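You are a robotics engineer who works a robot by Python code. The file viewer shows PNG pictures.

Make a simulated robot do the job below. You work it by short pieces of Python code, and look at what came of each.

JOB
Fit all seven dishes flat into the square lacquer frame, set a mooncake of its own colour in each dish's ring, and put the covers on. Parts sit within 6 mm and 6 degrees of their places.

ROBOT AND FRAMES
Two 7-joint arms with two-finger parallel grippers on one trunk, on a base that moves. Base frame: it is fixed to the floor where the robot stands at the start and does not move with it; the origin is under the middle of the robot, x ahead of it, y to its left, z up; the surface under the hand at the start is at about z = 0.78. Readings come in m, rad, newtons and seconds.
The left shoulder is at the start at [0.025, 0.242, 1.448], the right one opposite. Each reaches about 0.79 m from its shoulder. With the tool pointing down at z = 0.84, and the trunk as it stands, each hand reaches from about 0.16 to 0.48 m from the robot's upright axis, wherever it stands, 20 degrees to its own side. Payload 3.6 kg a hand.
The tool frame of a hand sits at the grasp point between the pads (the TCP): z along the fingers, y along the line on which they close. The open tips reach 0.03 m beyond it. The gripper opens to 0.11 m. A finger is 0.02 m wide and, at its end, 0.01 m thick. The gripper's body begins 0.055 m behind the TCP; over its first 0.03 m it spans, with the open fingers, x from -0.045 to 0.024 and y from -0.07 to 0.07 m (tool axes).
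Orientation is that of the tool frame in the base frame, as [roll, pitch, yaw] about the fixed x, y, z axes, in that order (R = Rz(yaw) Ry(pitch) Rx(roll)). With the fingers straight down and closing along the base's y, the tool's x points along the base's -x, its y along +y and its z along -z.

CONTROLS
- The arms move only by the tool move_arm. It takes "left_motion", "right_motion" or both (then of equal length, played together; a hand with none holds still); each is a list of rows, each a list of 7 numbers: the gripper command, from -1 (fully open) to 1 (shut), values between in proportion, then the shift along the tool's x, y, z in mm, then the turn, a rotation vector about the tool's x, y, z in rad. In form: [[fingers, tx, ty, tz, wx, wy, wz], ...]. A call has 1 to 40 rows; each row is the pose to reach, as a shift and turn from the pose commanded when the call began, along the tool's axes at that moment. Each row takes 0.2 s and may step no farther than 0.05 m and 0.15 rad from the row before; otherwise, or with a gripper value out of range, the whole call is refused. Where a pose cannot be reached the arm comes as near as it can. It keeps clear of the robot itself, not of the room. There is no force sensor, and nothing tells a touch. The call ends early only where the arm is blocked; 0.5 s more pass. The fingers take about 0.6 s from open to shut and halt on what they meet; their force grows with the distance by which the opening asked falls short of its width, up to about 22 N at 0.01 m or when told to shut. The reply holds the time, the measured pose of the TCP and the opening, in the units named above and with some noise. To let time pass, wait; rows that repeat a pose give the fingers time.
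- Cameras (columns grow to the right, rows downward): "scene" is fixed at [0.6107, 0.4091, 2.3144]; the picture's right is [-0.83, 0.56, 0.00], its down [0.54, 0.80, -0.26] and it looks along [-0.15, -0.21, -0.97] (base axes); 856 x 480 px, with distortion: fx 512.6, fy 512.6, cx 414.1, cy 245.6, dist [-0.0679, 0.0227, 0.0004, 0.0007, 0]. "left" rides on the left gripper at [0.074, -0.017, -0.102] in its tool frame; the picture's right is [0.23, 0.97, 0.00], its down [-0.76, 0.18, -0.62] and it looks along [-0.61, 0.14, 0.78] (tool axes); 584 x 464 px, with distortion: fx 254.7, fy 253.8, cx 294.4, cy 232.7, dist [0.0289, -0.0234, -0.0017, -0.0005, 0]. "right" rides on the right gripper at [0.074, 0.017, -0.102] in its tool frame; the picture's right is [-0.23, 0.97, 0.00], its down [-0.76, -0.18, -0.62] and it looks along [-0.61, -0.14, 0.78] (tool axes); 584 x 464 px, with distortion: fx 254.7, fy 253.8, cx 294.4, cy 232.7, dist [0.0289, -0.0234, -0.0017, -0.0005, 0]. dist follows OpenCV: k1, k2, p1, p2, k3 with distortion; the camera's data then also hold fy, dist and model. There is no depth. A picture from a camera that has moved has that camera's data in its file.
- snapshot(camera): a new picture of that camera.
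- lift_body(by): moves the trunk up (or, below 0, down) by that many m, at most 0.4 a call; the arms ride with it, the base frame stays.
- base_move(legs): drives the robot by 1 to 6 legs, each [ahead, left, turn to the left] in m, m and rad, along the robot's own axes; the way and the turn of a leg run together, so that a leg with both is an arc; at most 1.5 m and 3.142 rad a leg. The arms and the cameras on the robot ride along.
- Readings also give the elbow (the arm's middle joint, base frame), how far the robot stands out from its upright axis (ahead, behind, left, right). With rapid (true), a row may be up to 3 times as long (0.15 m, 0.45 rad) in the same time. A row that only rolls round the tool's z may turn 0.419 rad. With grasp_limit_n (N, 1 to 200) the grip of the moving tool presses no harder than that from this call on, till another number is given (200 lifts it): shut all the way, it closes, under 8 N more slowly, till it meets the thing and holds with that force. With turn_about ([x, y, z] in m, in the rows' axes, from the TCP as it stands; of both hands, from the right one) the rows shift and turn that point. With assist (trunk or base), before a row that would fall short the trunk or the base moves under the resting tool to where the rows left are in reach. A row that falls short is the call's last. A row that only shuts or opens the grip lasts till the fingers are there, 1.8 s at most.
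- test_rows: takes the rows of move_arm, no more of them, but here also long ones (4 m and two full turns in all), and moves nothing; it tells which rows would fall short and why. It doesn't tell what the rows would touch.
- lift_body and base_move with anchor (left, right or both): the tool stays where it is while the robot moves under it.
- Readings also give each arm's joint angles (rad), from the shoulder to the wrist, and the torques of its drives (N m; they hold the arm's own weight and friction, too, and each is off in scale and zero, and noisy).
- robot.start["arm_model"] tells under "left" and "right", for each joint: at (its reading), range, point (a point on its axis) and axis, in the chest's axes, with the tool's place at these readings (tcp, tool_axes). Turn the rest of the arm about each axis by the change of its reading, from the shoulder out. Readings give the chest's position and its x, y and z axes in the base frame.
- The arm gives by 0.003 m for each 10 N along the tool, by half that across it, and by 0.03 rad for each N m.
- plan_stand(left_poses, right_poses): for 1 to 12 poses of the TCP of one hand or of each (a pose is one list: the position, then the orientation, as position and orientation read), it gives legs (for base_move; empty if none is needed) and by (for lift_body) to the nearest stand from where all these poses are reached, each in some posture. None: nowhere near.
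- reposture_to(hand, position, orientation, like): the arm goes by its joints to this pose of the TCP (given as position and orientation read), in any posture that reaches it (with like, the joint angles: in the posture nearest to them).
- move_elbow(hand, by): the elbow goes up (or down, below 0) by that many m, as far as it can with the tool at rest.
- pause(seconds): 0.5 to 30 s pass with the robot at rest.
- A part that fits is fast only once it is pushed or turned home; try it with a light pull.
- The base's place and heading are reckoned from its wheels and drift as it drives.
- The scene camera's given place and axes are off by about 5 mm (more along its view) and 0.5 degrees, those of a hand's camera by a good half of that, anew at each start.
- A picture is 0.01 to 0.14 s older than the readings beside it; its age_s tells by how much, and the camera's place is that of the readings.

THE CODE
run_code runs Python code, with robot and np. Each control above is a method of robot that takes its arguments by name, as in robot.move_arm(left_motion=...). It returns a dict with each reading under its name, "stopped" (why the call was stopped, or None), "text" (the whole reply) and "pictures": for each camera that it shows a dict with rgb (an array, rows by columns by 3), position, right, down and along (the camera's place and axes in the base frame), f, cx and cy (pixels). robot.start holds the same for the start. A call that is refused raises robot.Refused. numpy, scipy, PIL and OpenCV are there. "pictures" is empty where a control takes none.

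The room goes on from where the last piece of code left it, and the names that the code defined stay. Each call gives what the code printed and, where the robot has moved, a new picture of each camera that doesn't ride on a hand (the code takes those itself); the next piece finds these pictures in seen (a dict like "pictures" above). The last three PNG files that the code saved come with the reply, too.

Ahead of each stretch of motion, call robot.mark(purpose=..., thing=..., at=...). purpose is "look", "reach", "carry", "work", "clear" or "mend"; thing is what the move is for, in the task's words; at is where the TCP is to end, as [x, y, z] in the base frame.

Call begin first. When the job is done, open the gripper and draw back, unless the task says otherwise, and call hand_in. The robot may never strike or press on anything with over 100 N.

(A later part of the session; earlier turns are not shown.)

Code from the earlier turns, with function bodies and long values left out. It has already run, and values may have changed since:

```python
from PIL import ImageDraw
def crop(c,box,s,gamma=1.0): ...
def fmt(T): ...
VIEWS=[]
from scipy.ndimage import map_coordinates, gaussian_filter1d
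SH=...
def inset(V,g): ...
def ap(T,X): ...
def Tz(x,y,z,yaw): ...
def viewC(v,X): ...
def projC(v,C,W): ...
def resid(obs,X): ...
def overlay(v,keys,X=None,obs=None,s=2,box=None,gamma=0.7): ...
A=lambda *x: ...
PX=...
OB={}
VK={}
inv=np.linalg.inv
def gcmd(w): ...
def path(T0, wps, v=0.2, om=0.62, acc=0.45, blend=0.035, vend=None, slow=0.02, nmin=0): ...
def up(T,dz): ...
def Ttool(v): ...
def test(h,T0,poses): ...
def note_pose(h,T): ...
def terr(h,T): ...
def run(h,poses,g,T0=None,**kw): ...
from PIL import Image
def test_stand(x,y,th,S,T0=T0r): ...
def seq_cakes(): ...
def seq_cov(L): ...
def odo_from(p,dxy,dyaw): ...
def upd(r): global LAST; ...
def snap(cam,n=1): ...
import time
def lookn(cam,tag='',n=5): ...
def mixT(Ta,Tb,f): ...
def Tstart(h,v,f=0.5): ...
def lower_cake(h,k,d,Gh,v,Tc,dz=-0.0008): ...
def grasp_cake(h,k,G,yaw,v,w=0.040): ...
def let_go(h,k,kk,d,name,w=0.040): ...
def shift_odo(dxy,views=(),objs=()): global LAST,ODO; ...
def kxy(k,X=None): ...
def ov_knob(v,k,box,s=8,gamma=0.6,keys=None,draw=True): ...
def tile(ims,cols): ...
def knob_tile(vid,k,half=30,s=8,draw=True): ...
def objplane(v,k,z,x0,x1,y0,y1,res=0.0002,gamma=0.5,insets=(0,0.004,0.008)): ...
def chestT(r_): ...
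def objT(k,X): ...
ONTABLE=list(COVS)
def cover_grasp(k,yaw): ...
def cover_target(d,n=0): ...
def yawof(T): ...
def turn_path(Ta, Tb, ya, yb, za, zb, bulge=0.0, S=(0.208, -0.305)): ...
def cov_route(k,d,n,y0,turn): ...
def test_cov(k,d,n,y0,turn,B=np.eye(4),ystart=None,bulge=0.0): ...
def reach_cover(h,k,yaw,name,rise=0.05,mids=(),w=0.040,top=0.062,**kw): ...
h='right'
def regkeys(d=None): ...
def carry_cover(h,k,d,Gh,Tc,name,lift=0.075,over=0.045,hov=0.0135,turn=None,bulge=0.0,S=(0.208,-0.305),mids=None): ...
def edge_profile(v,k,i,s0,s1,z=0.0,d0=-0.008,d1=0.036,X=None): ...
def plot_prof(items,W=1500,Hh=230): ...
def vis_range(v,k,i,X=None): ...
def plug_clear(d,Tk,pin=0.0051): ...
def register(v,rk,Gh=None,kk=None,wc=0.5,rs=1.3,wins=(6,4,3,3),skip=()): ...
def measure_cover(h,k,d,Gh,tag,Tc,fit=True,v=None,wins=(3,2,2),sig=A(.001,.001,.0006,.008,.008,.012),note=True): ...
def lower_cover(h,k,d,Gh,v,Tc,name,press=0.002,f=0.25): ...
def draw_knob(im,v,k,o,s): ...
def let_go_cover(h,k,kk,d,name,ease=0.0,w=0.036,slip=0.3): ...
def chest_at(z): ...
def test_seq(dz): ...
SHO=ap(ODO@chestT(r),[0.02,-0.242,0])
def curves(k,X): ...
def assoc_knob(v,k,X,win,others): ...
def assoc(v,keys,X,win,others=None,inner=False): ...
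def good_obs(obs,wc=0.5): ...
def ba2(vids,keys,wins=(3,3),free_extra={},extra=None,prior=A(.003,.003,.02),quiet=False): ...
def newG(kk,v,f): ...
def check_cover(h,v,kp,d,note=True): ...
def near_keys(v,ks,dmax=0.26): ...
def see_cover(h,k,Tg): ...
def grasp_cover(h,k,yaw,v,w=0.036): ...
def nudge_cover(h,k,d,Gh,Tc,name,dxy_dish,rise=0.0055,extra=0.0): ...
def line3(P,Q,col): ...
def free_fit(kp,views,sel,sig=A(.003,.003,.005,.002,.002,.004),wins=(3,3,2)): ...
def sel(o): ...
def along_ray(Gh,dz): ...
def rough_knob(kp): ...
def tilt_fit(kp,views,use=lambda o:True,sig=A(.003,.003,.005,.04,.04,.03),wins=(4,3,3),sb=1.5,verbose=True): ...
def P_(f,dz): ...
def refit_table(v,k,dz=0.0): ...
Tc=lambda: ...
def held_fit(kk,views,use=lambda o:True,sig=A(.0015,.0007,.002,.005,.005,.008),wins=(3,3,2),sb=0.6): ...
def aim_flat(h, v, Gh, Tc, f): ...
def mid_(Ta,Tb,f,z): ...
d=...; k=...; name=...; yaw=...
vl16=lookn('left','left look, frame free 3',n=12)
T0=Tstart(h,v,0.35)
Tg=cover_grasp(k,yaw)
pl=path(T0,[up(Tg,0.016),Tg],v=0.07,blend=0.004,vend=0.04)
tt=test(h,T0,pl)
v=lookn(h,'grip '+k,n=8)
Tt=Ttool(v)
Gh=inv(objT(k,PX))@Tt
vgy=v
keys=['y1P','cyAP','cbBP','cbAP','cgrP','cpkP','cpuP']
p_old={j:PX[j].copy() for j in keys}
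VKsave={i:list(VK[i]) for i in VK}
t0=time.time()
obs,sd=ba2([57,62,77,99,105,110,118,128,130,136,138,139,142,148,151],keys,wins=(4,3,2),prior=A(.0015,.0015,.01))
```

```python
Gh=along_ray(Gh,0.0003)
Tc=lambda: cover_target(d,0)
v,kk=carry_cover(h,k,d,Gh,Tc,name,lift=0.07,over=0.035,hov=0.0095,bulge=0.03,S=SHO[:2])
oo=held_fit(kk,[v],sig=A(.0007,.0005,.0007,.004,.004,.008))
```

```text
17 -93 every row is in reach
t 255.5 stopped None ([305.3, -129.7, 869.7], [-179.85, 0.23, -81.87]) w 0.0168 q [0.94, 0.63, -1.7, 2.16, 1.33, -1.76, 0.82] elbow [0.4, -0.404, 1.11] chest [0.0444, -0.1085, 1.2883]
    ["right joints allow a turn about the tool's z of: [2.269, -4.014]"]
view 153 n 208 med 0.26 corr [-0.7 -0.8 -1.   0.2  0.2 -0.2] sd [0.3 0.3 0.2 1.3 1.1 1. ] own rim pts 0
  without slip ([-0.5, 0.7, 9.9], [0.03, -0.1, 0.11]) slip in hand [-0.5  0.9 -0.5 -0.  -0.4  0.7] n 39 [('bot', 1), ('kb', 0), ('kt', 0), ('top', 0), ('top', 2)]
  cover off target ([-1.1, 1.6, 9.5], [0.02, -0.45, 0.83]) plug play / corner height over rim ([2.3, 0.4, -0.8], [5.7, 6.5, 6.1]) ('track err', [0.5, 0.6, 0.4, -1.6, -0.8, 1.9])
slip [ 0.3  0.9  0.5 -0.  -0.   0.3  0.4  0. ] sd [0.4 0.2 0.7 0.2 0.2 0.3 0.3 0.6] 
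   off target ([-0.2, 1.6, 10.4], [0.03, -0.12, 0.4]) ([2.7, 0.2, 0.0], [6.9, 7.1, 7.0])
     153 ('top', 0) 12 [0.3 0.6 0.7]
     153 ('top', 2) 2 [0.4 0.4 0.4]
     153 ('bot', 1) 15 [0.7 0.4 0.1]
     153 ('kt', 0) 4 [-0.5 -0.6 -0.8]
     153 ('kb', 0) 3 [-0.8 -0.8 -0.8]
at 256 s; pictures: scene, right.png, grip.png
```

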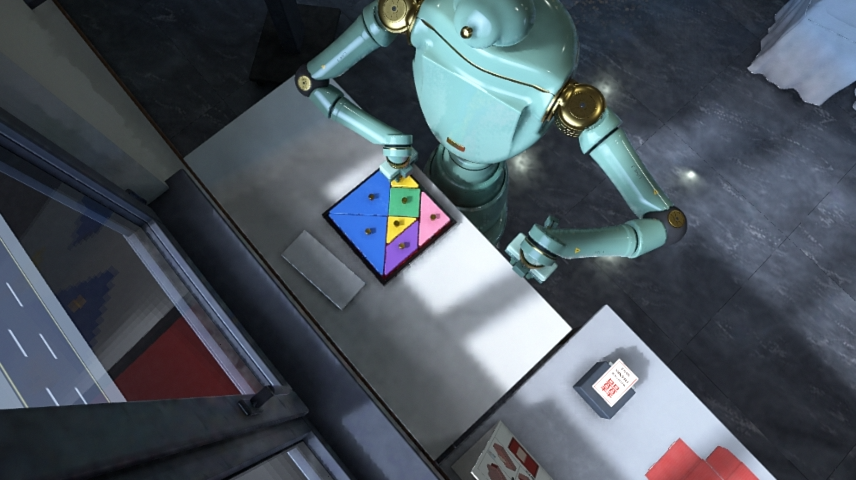

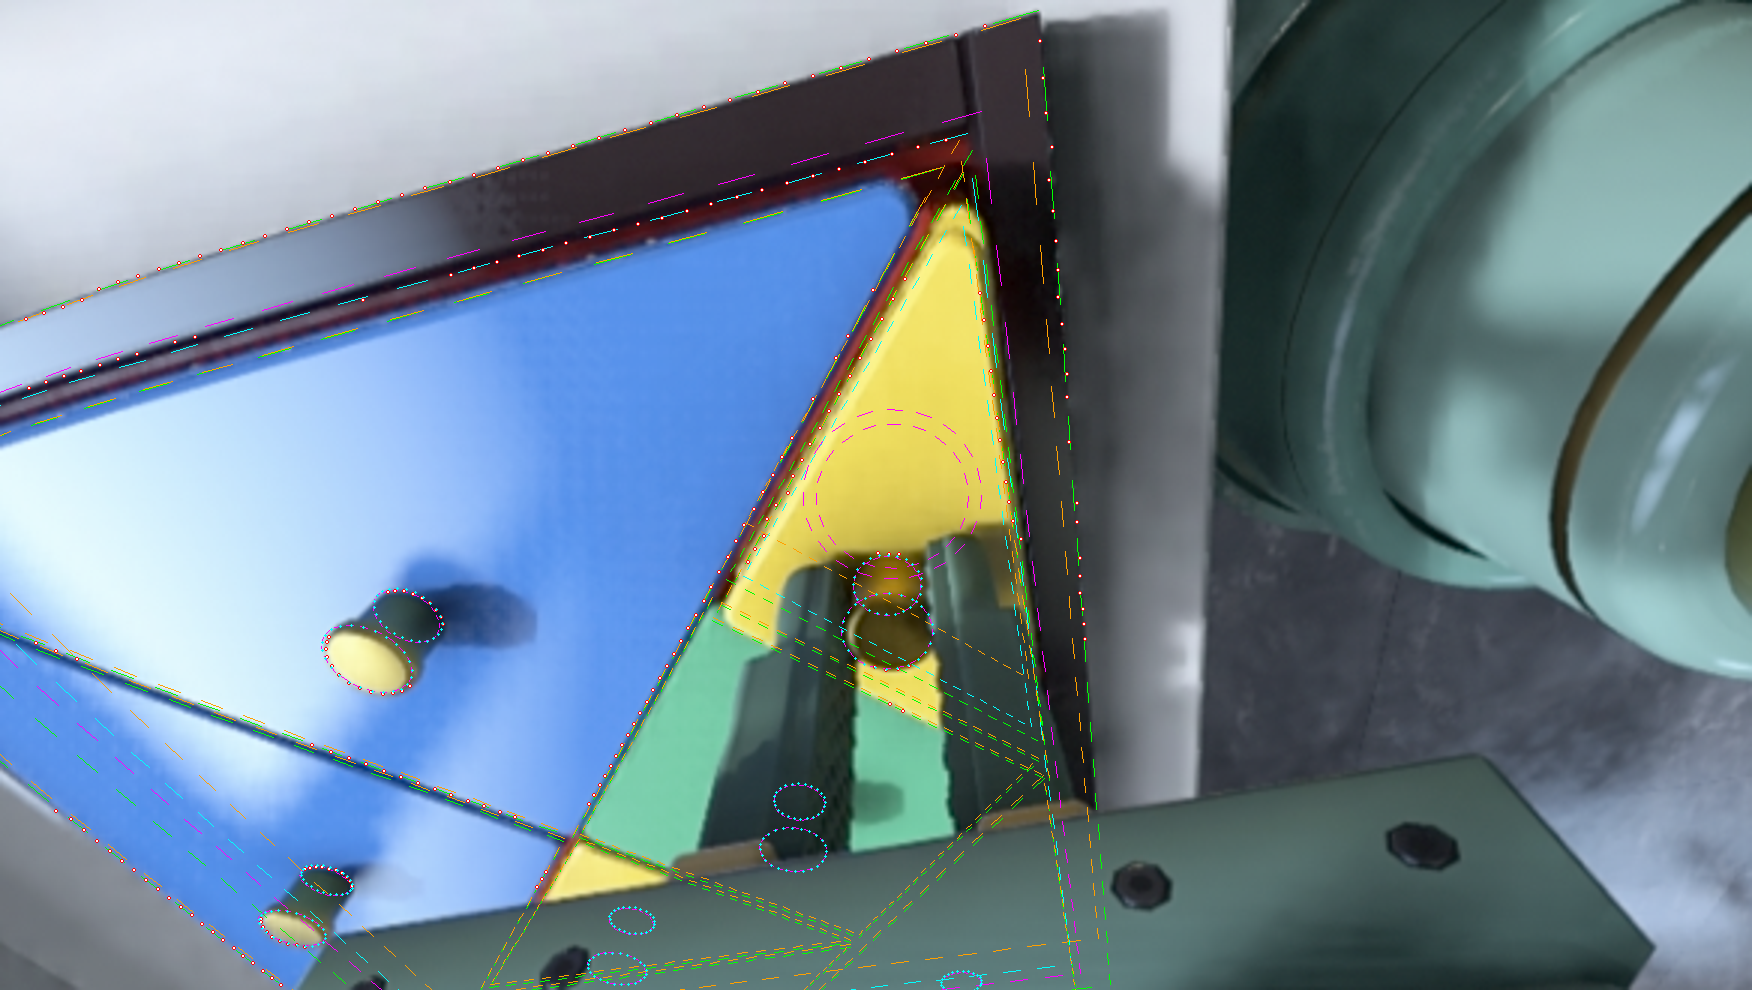

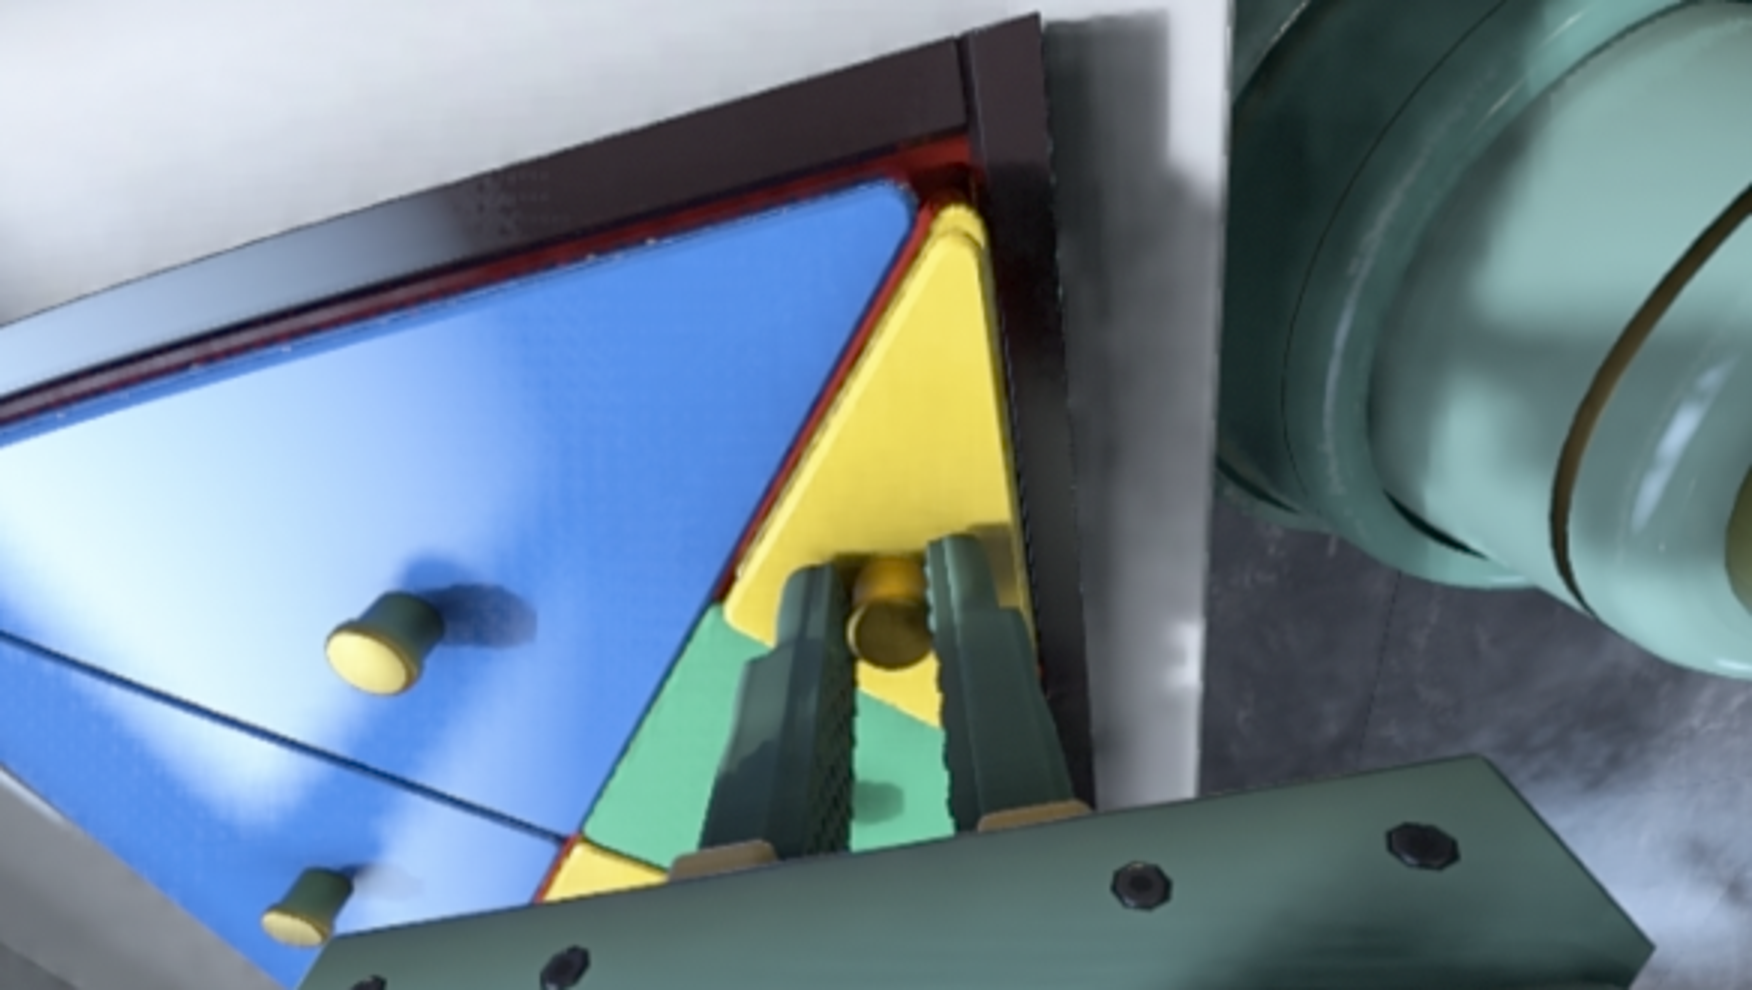

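```python
PX[kk][:]=0
def rect(v,T,x0,x1,y0,y1,z,res=0.00004,gam=0.7):
    xs=np.arange(x0,x1,res); ys=np.arange(y1,y0,-res); Xg,Yg=np.meshgrid(xs,ys); W=ap(T,np.c_[Xg.ravel(),Yg.ravel(),np.full(Xg.size,z)])
    uv=projC(v,viewC(v,PX),W); im=np.stack([map_coordinates(v['rgb'][...,c_].astype(float),[uv[:,1],uv[:,0]],order=3,mode='nearest') for c_ in range(3)],1).reshape(len(ys),len(xs),3)
    return Image.fromarray((255*(np.clip(im,0,255)/255)**gam).astype(np.uint8))
def draw_out(im,shape,x0,y1,g,col,res=0.00004):
    V_,N_=inset(SH[shape]*PX['a'][0],g); dr=ImageDraw.Draw(im); P=[((p[0]-x0)/res,(y1-p[1])/res) for p in list(V_)+[V_[0]]]; dr.line(P,fill=col)
    for xx in np.arange(np.ceil(x0*500)/500,x0+im.width*res,0.002): dr.line([((xx-x0)/res,0),((xx-x0)/res,8)],fill='white'); dr.text(((xx-x0)/res+2,8),'%d'%round(xx*1000),fill='white')
Td=objT('y1P',PX); print(SH[OB['y1P']['shape']]*PX['a'][0]); Dk=inv(Td)@objT(kk,PX); print(fmt(Dk))
x0,x1,y0,y1=0.036,0.070,-0.028,0.002
ims=[]
for z in (PX['H'][0]-0.0007,Dk[2,3]+0.0055):
    im=rect(v,Td,x0,x1,y0,y1,z); draw_out(im,OB['y1P']['shape'],x0,y1,0.0007,(0,255,0)); ims.append(im)
im=rect(vgy,Ttool(vgy)@inv(Gh),x0,x1,y0,y1,0.0055); draw_out(im,OB['y1P']['shape'],x0,y1,0.0007,(0,255,0)); ims.append(im)
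im=rect(VIEWS[138],Td,x0,x1,y0,y1,PX['H'][0]-0.0003); draw_out(im,OB['y1P']['shape'],x0,y1,0.0007,(0,255,0)); ims.append(im)
tile(ims,2).save('a.png')
```

```text
[[-0.0667447  -0.02224823]
 [ 0.0667447  -0.02224823]
 [ 0.          0.04449646]]
([-0.5, 0.7, 35.6], [0.03, -0.1, 0.11])
at 256 s; pictures: a.png
```

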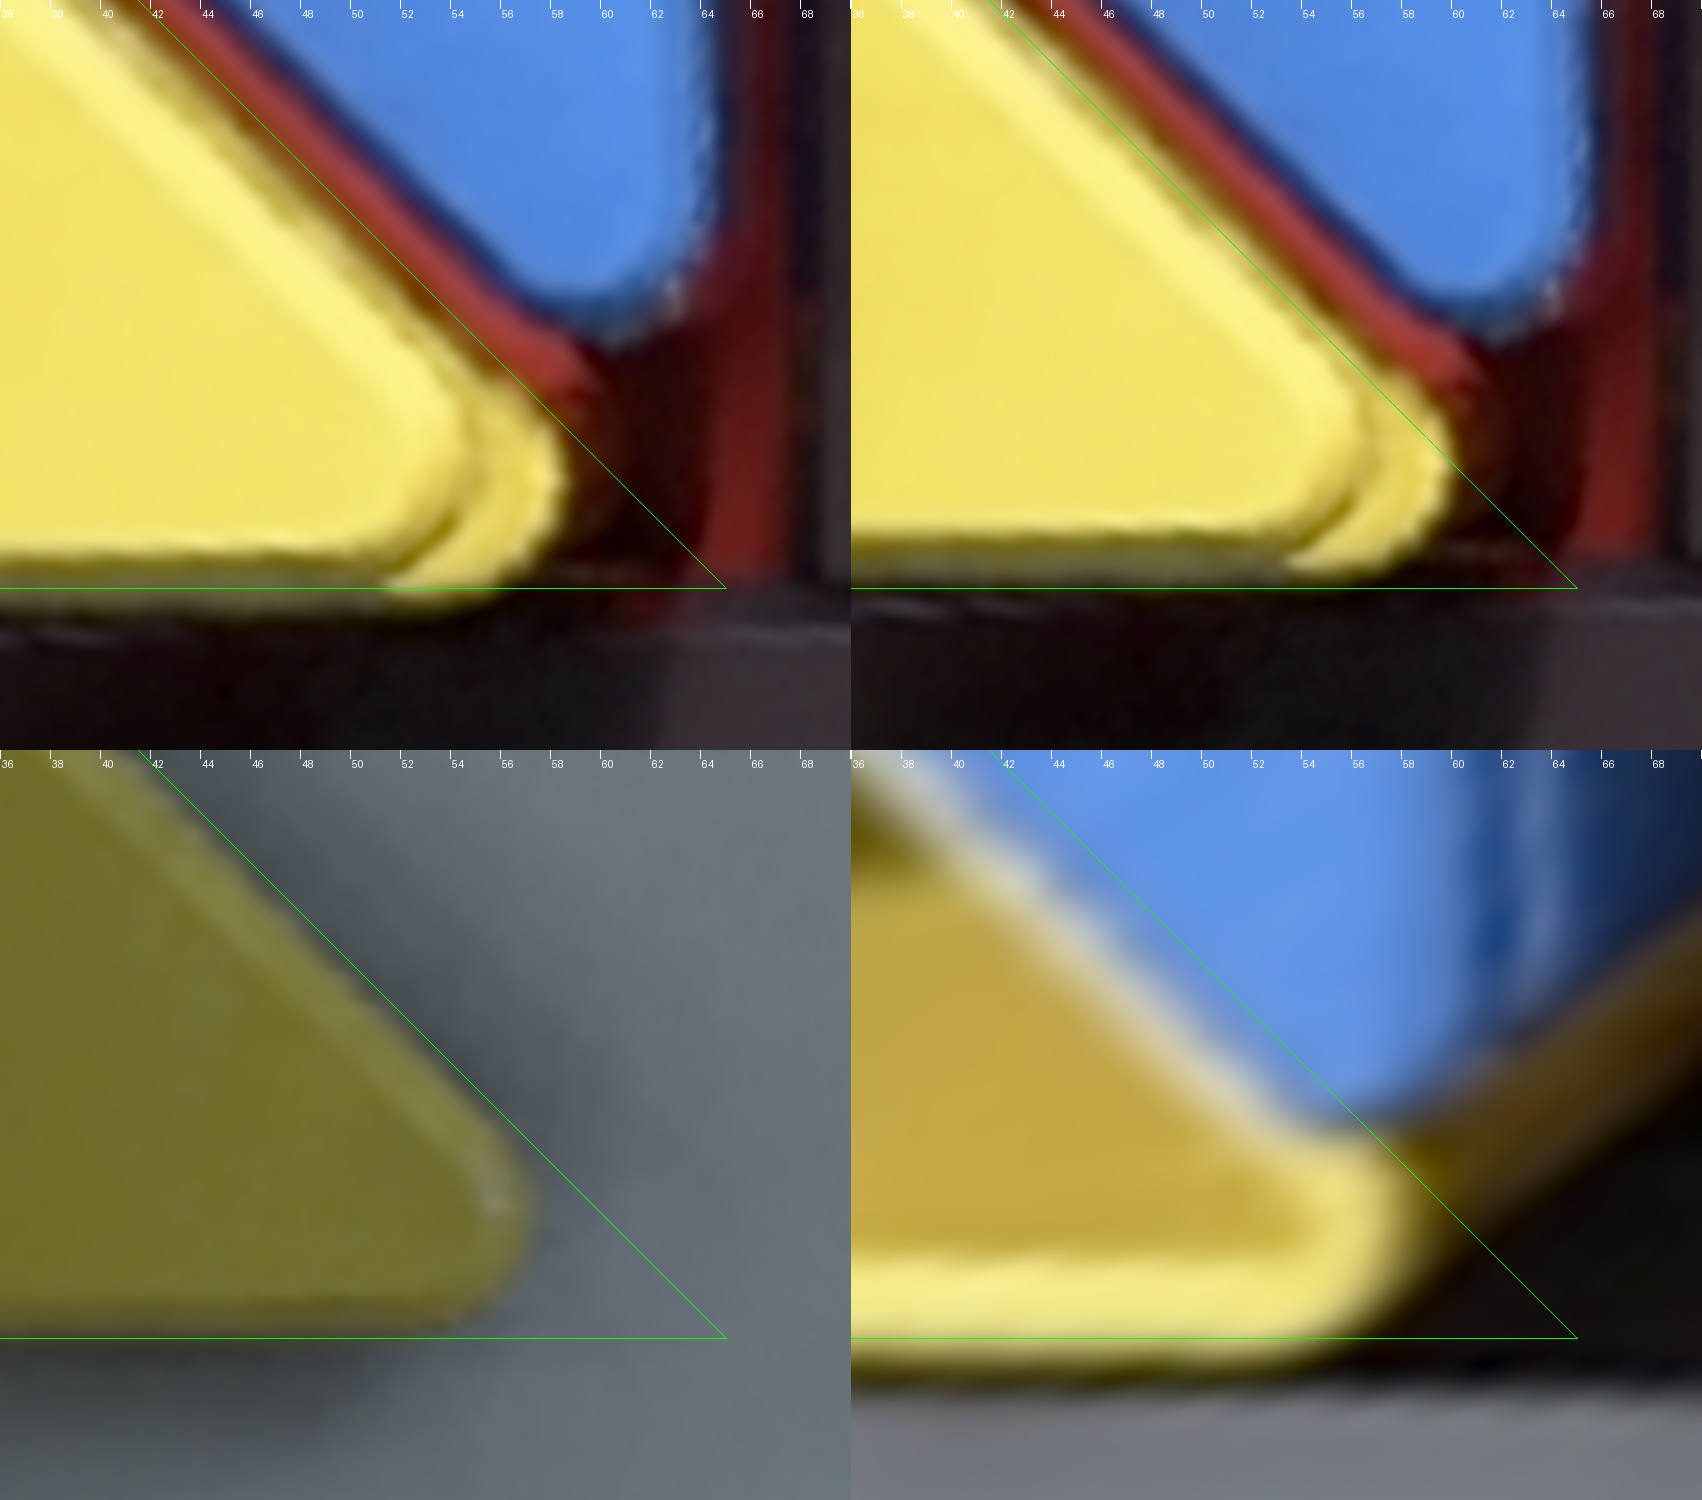

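```python
items=[('dish hyp s %.2f'%((s0+s1)/2),edge_profile(v,'y1P',0,s0,s1,z=PX['H'][0]-0.0005,d0=-0.005,d1=0.007)) for s0,s1 in [(0.3,0.38),(0.5,0.58),(0.64,0.72),(0.78,0.86)]]
items+=[('dish leg s %.2f'%((s0+s1)/2),edge_profile(v,'y1P',1,s0,s1,z=PX['H'][0]-0.0005,d0=-0.005,d1=0.007)) for s0,s1 in [(0.16,0.28),(0.45,0.57),(0.75,0.87)]]
plot_prof(items,W=1200,Hh=200).save('a.png')
im=rect(v,Td,-0.04,0.07,-0.03,0.05,PX['H'][0]-0.0005,res=0.00007); draw_out(im,OB['y1P']['shape'],-0.04,0.05,0.0007,(0,255,0),res=0.00007); im.save('b.png')
```

```text
at 256 s; pictures: a.png, b.png
```

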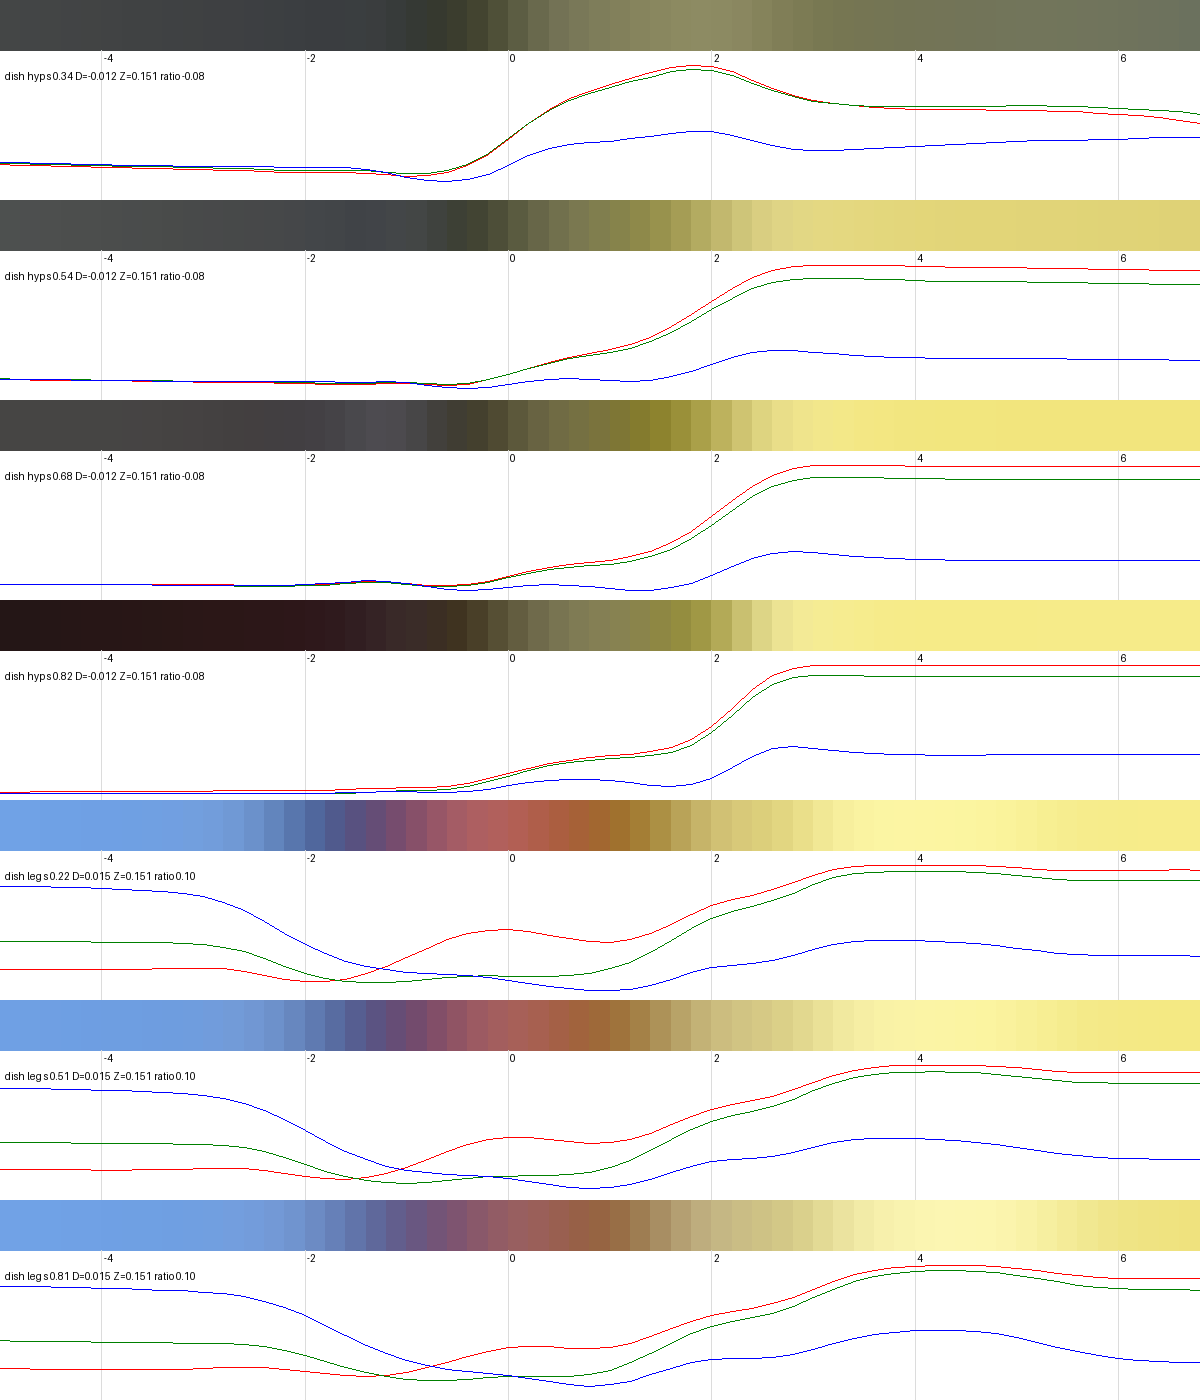

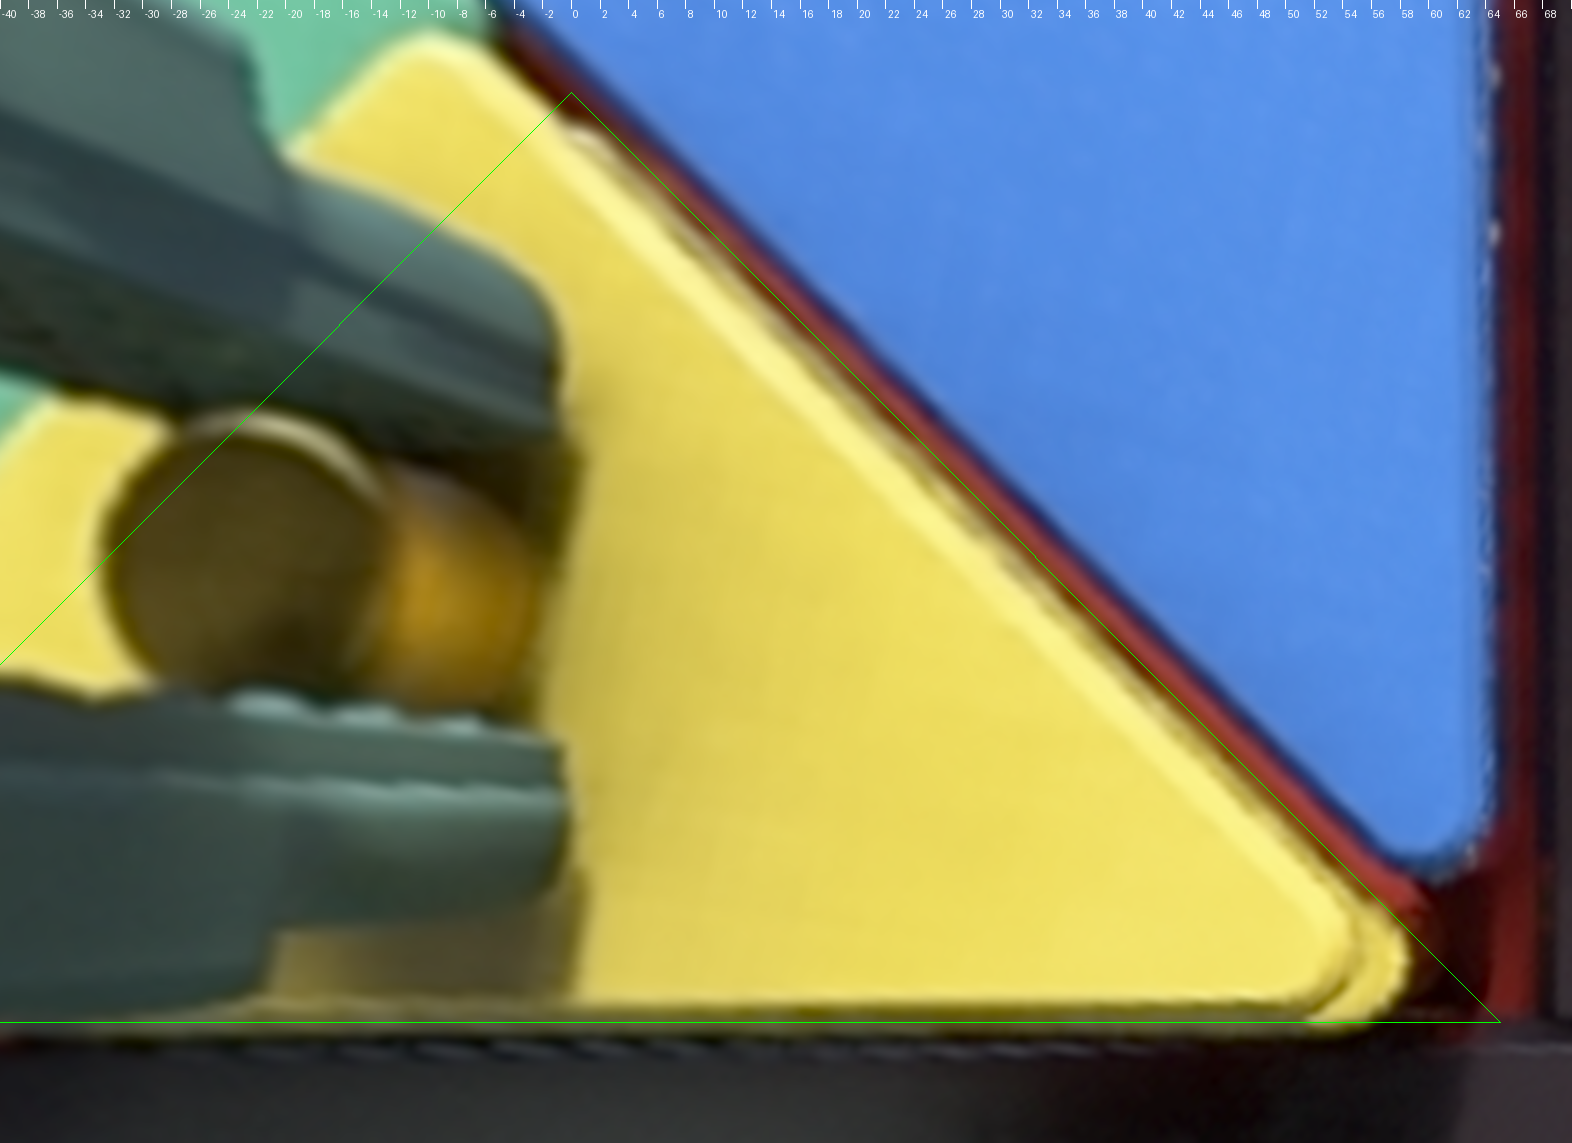

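```python
PX['y1P'][:2]+=Td[:2,:2]@A(-0.0001,-0.0007); Td=objT('y1P',PX)
Gh=inv(inv(Gh)@Tz(0,0.00025,0,0))
print(fmt(inv(Tc())@Ttool(v)@inv(Gh)))
T0,Tp=aim_flat(h,v,Gh,Tc,0.1); Tp[:3,:3]=T0[:3,:3]; print(fmt(T0),fmt(Tp))
robot.mark(purpose='work',thing=name,at=up(Tp,-0.002)[:3,3].tolist())
r=run(h,[mid_(T0,Tp,0.7,T0[2,3]-0.002),up(Tp,0.0056)],1,T0)
vh=v; v,kk=measure_cover(h,k,d,Gh,'low hover y1',Tc,fit=False)
def y1_check(v,Dz):
    items=[('dish hyp s %.2f'%((s0+s1)/2),edge_profile(v,'y1P',0,s0,s1,z=PX['H'][0]-0.0005,d0=-0.005,d1=0.007)) for s0,s1 in [(0.5,0.58),(0.78,0.86)]]
    items+=[('dish leg s %.2f'%((s0+s1)/2),edge_profile(v,'y1P',1,s0,s1,z=PX['H'][0]-0.0005,d0=-0.005,d1=0.007)) for s0,s1 in [(0.16,0.28),(0.75,0.87)]]
    plot_prof(items,W=1200,Hh=200).save('a.png'); ims=[]
    for z in (PX['H'][0]-0.0007,Dz+0.0055):
        im=rect(v,Td,x0,x1,y0,y1,z); draw_out(im,OB['y1P']['shape'],x0,y1,0.0007,(0,255,0)); ims.append(im)
    tile(ims,2).save('b.png')
y1_check(v,(inv(Td)@objT(kk,PX))[2,3])
```

```text
([-0.4, 1.6, 9.9], [0.03, -0.1, 0.11])
([305.2, -131.9, 870.0], [-179.77, 0.09, -81.9]) ([303.7, -132.4, 860.1], [-179.77, 0.09, -81.9])
t 256.9 stopped None ([303.5, -133.1, 863.8], [-179.85, 0.23, -81.76]) w 0.0168 q [0.93, 0.64, -1.7, 2.16, 1.32, -1.75, 0.81] elbow [0.398, -0.403, 1.111] chest [0.0445, -0.1083, 1.2882]
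    ["right joints allow a turn about the tool's z of: [2.269, -4.014]"]
view 154 n 209 med 0.25 corr [-0.9 -1.1 -0.6 -0.   0.3 -0.5] sd [0.2 0.3 0.2 1.3 1.1 1. ] own rim pts 0
  without slip ([1.6, 0.1, 5.7], [-0.01, 0.01, 0.2]) slip in hand [0. 0. 0. 0. 0. 0.] n 0 []
  cover off target ([1.6, 0.1, 5.7], [-0.01, 0.01, 0.2]) plug play / corner height over rim ([1.4, 0.1, 2.5], [2.3, 2.3, 2.3]) ('track err', [0.8, -1.1, 0.5, 0.2, 0.1, 3.5])
at 257 s; pictures: scene, grip.png, a.png, b.png
```

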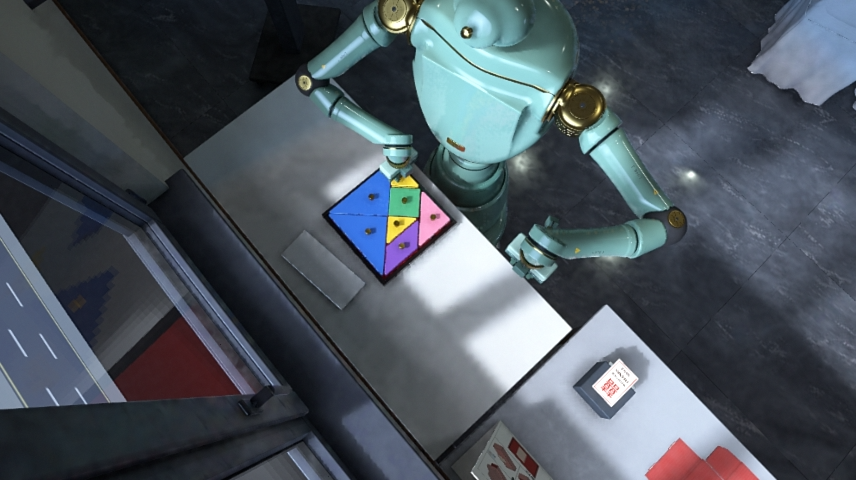

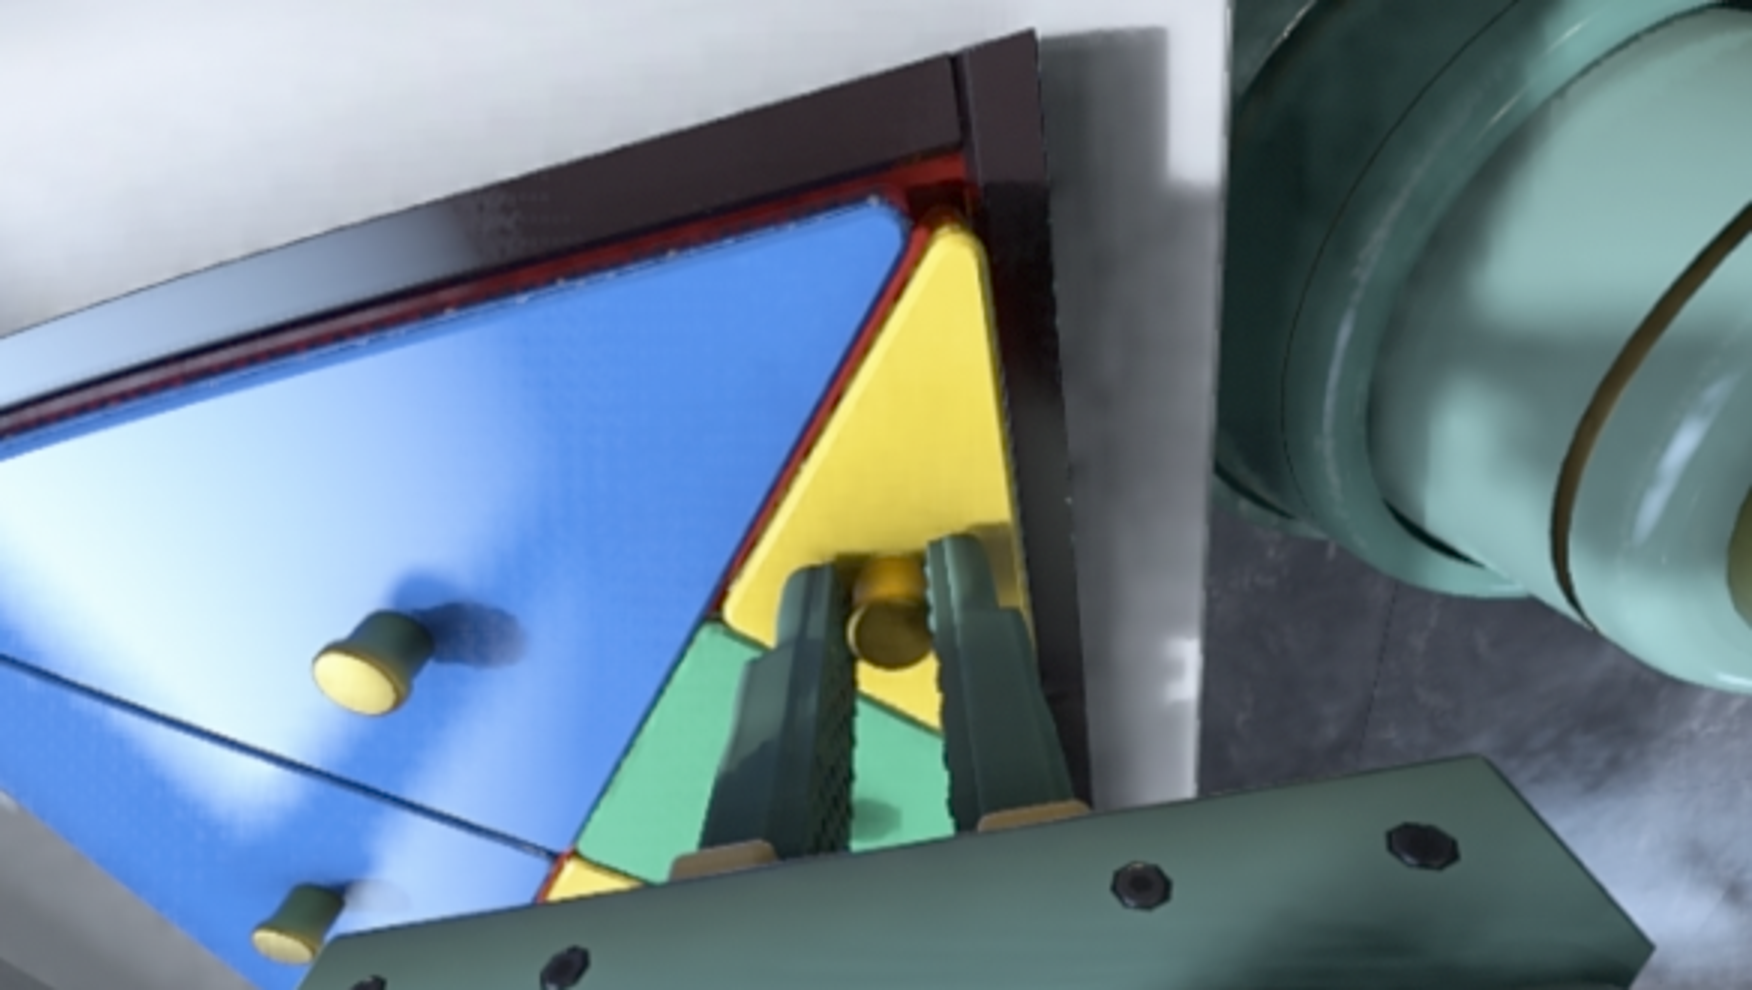

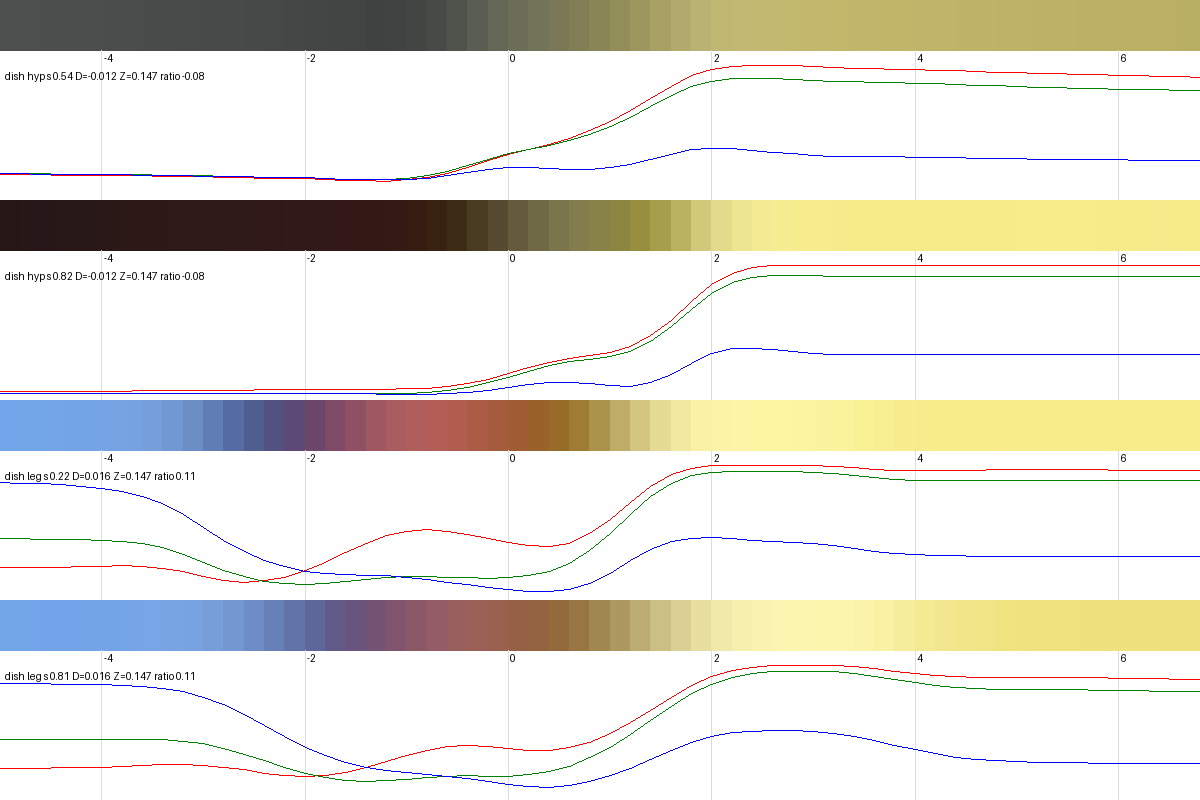

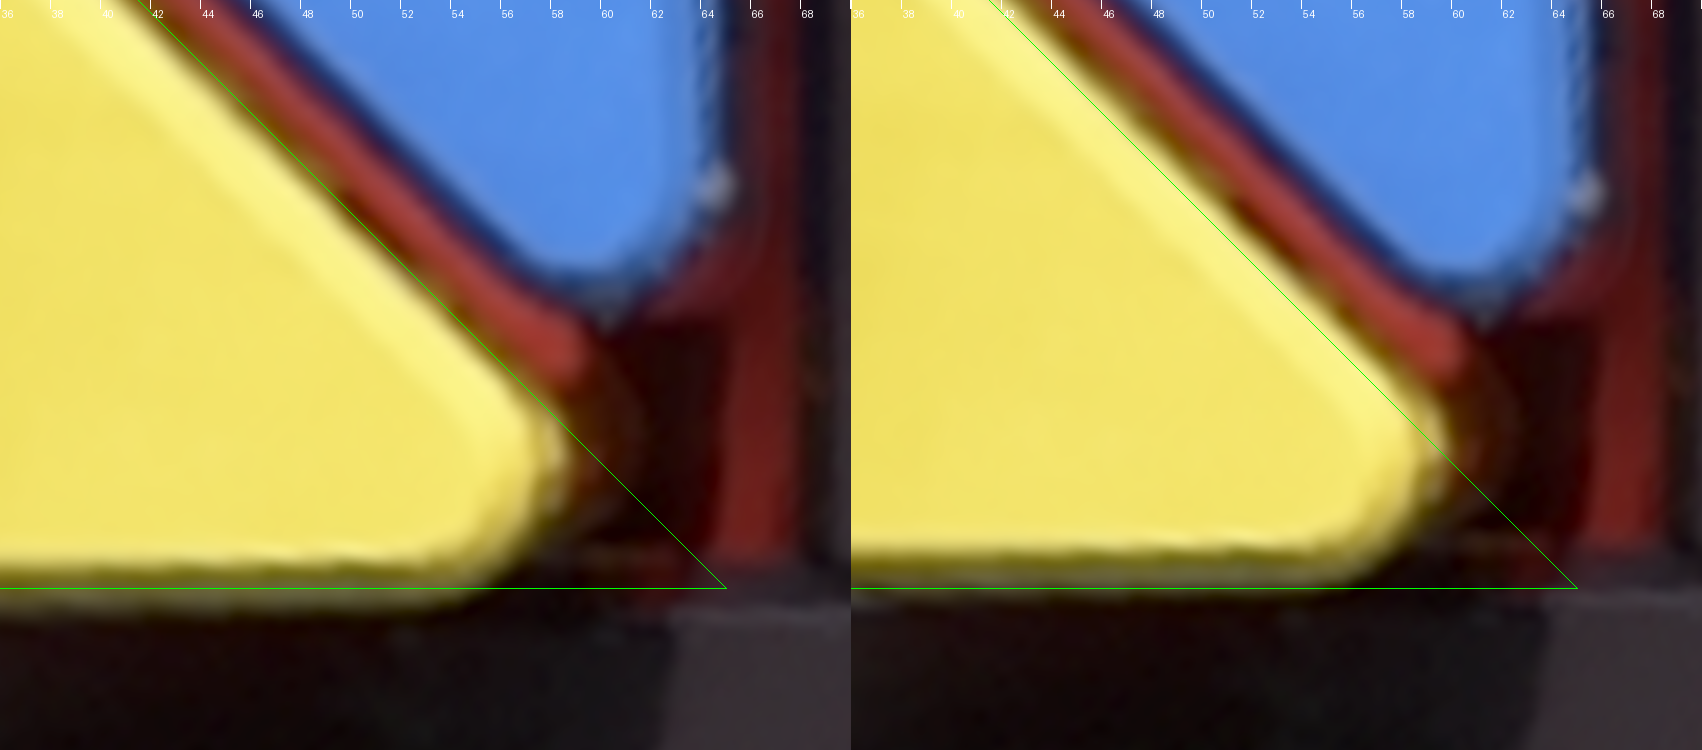

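```python
PX['y1P'][:2]+=Td[:2,:2]@A(0,0.0002); Td=objT('y1P',PX)
Gh=inv(inv(Gh)@Tz(0,-0.0006,0,0))
print(fmt(inv(Tc())@Ttool(v)@inv(Gh)))
T0,Tp=aim_flat(h,v,Gh,Tc,0.0); Tp[:3,:3]=T0[:3,:3]; print(fmt(T0),fmt(Tp))
robot.mark(purpose='work',thing=name,at=up(Tp,-0.002)[:3,3].tolist())
r=run(h,[up(Tp,0.0046)],1,T0)
vh=v; v,kk=measure_cover(h,k,d,Gh,'rim level y1',Tc,fit=False)
y1_check(v,(inv(Td)@objT(kk,PX))[2,3])
```

```text
([1.6, -0.7, 5.7], [-0.01, 0.01, 0.2])
([304.0, -134.1, 865.8], [-179.8, 0.19, -81.79]) ([304.5, -132.4, 860.1], [-179.8, 0.19, -81.79])
t 257.3 stopped None ([303.4, -132.0, 864.5], [-179.85, 0.23, -81.76]) w 0.0168 q [0.93, 0.63, -1.7, 2.15, 1.32, -1.75, 0.81] elbow [0.397, -0.401, 1.11] chest [0.0445, -0.1083, 1.2882]
    ["right joints allow a turn about the tool's z of: [2.269, -4.014]"]
view 155 n 202 med 0.21 corr [-1.1 -0.5 -0.5 -0.1  0.4 -0.8] sd [0.2 0.3 0.2 1.2 1.1 1. ] own rim pts 0
  without slip ([0.2, -0.4, 5.3], [-0.09, -0.04, 0.13]) slip in hand [0. 0. 0. 0. 0. 0.] n 0 []
  cover off target ([0.2, -0.4, 5.3], [-0.09, -0.04, 0.13]) plug play / corner height over rim ([1.0, 1.5, 1.9], [1.9, 2.0, 1.9]) ('track err', [0.5, -1.2, 1.2, -0.8, 1.4, 2.2])
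at 257 s; pictures: scene, grip.png, a.png, b.png
```

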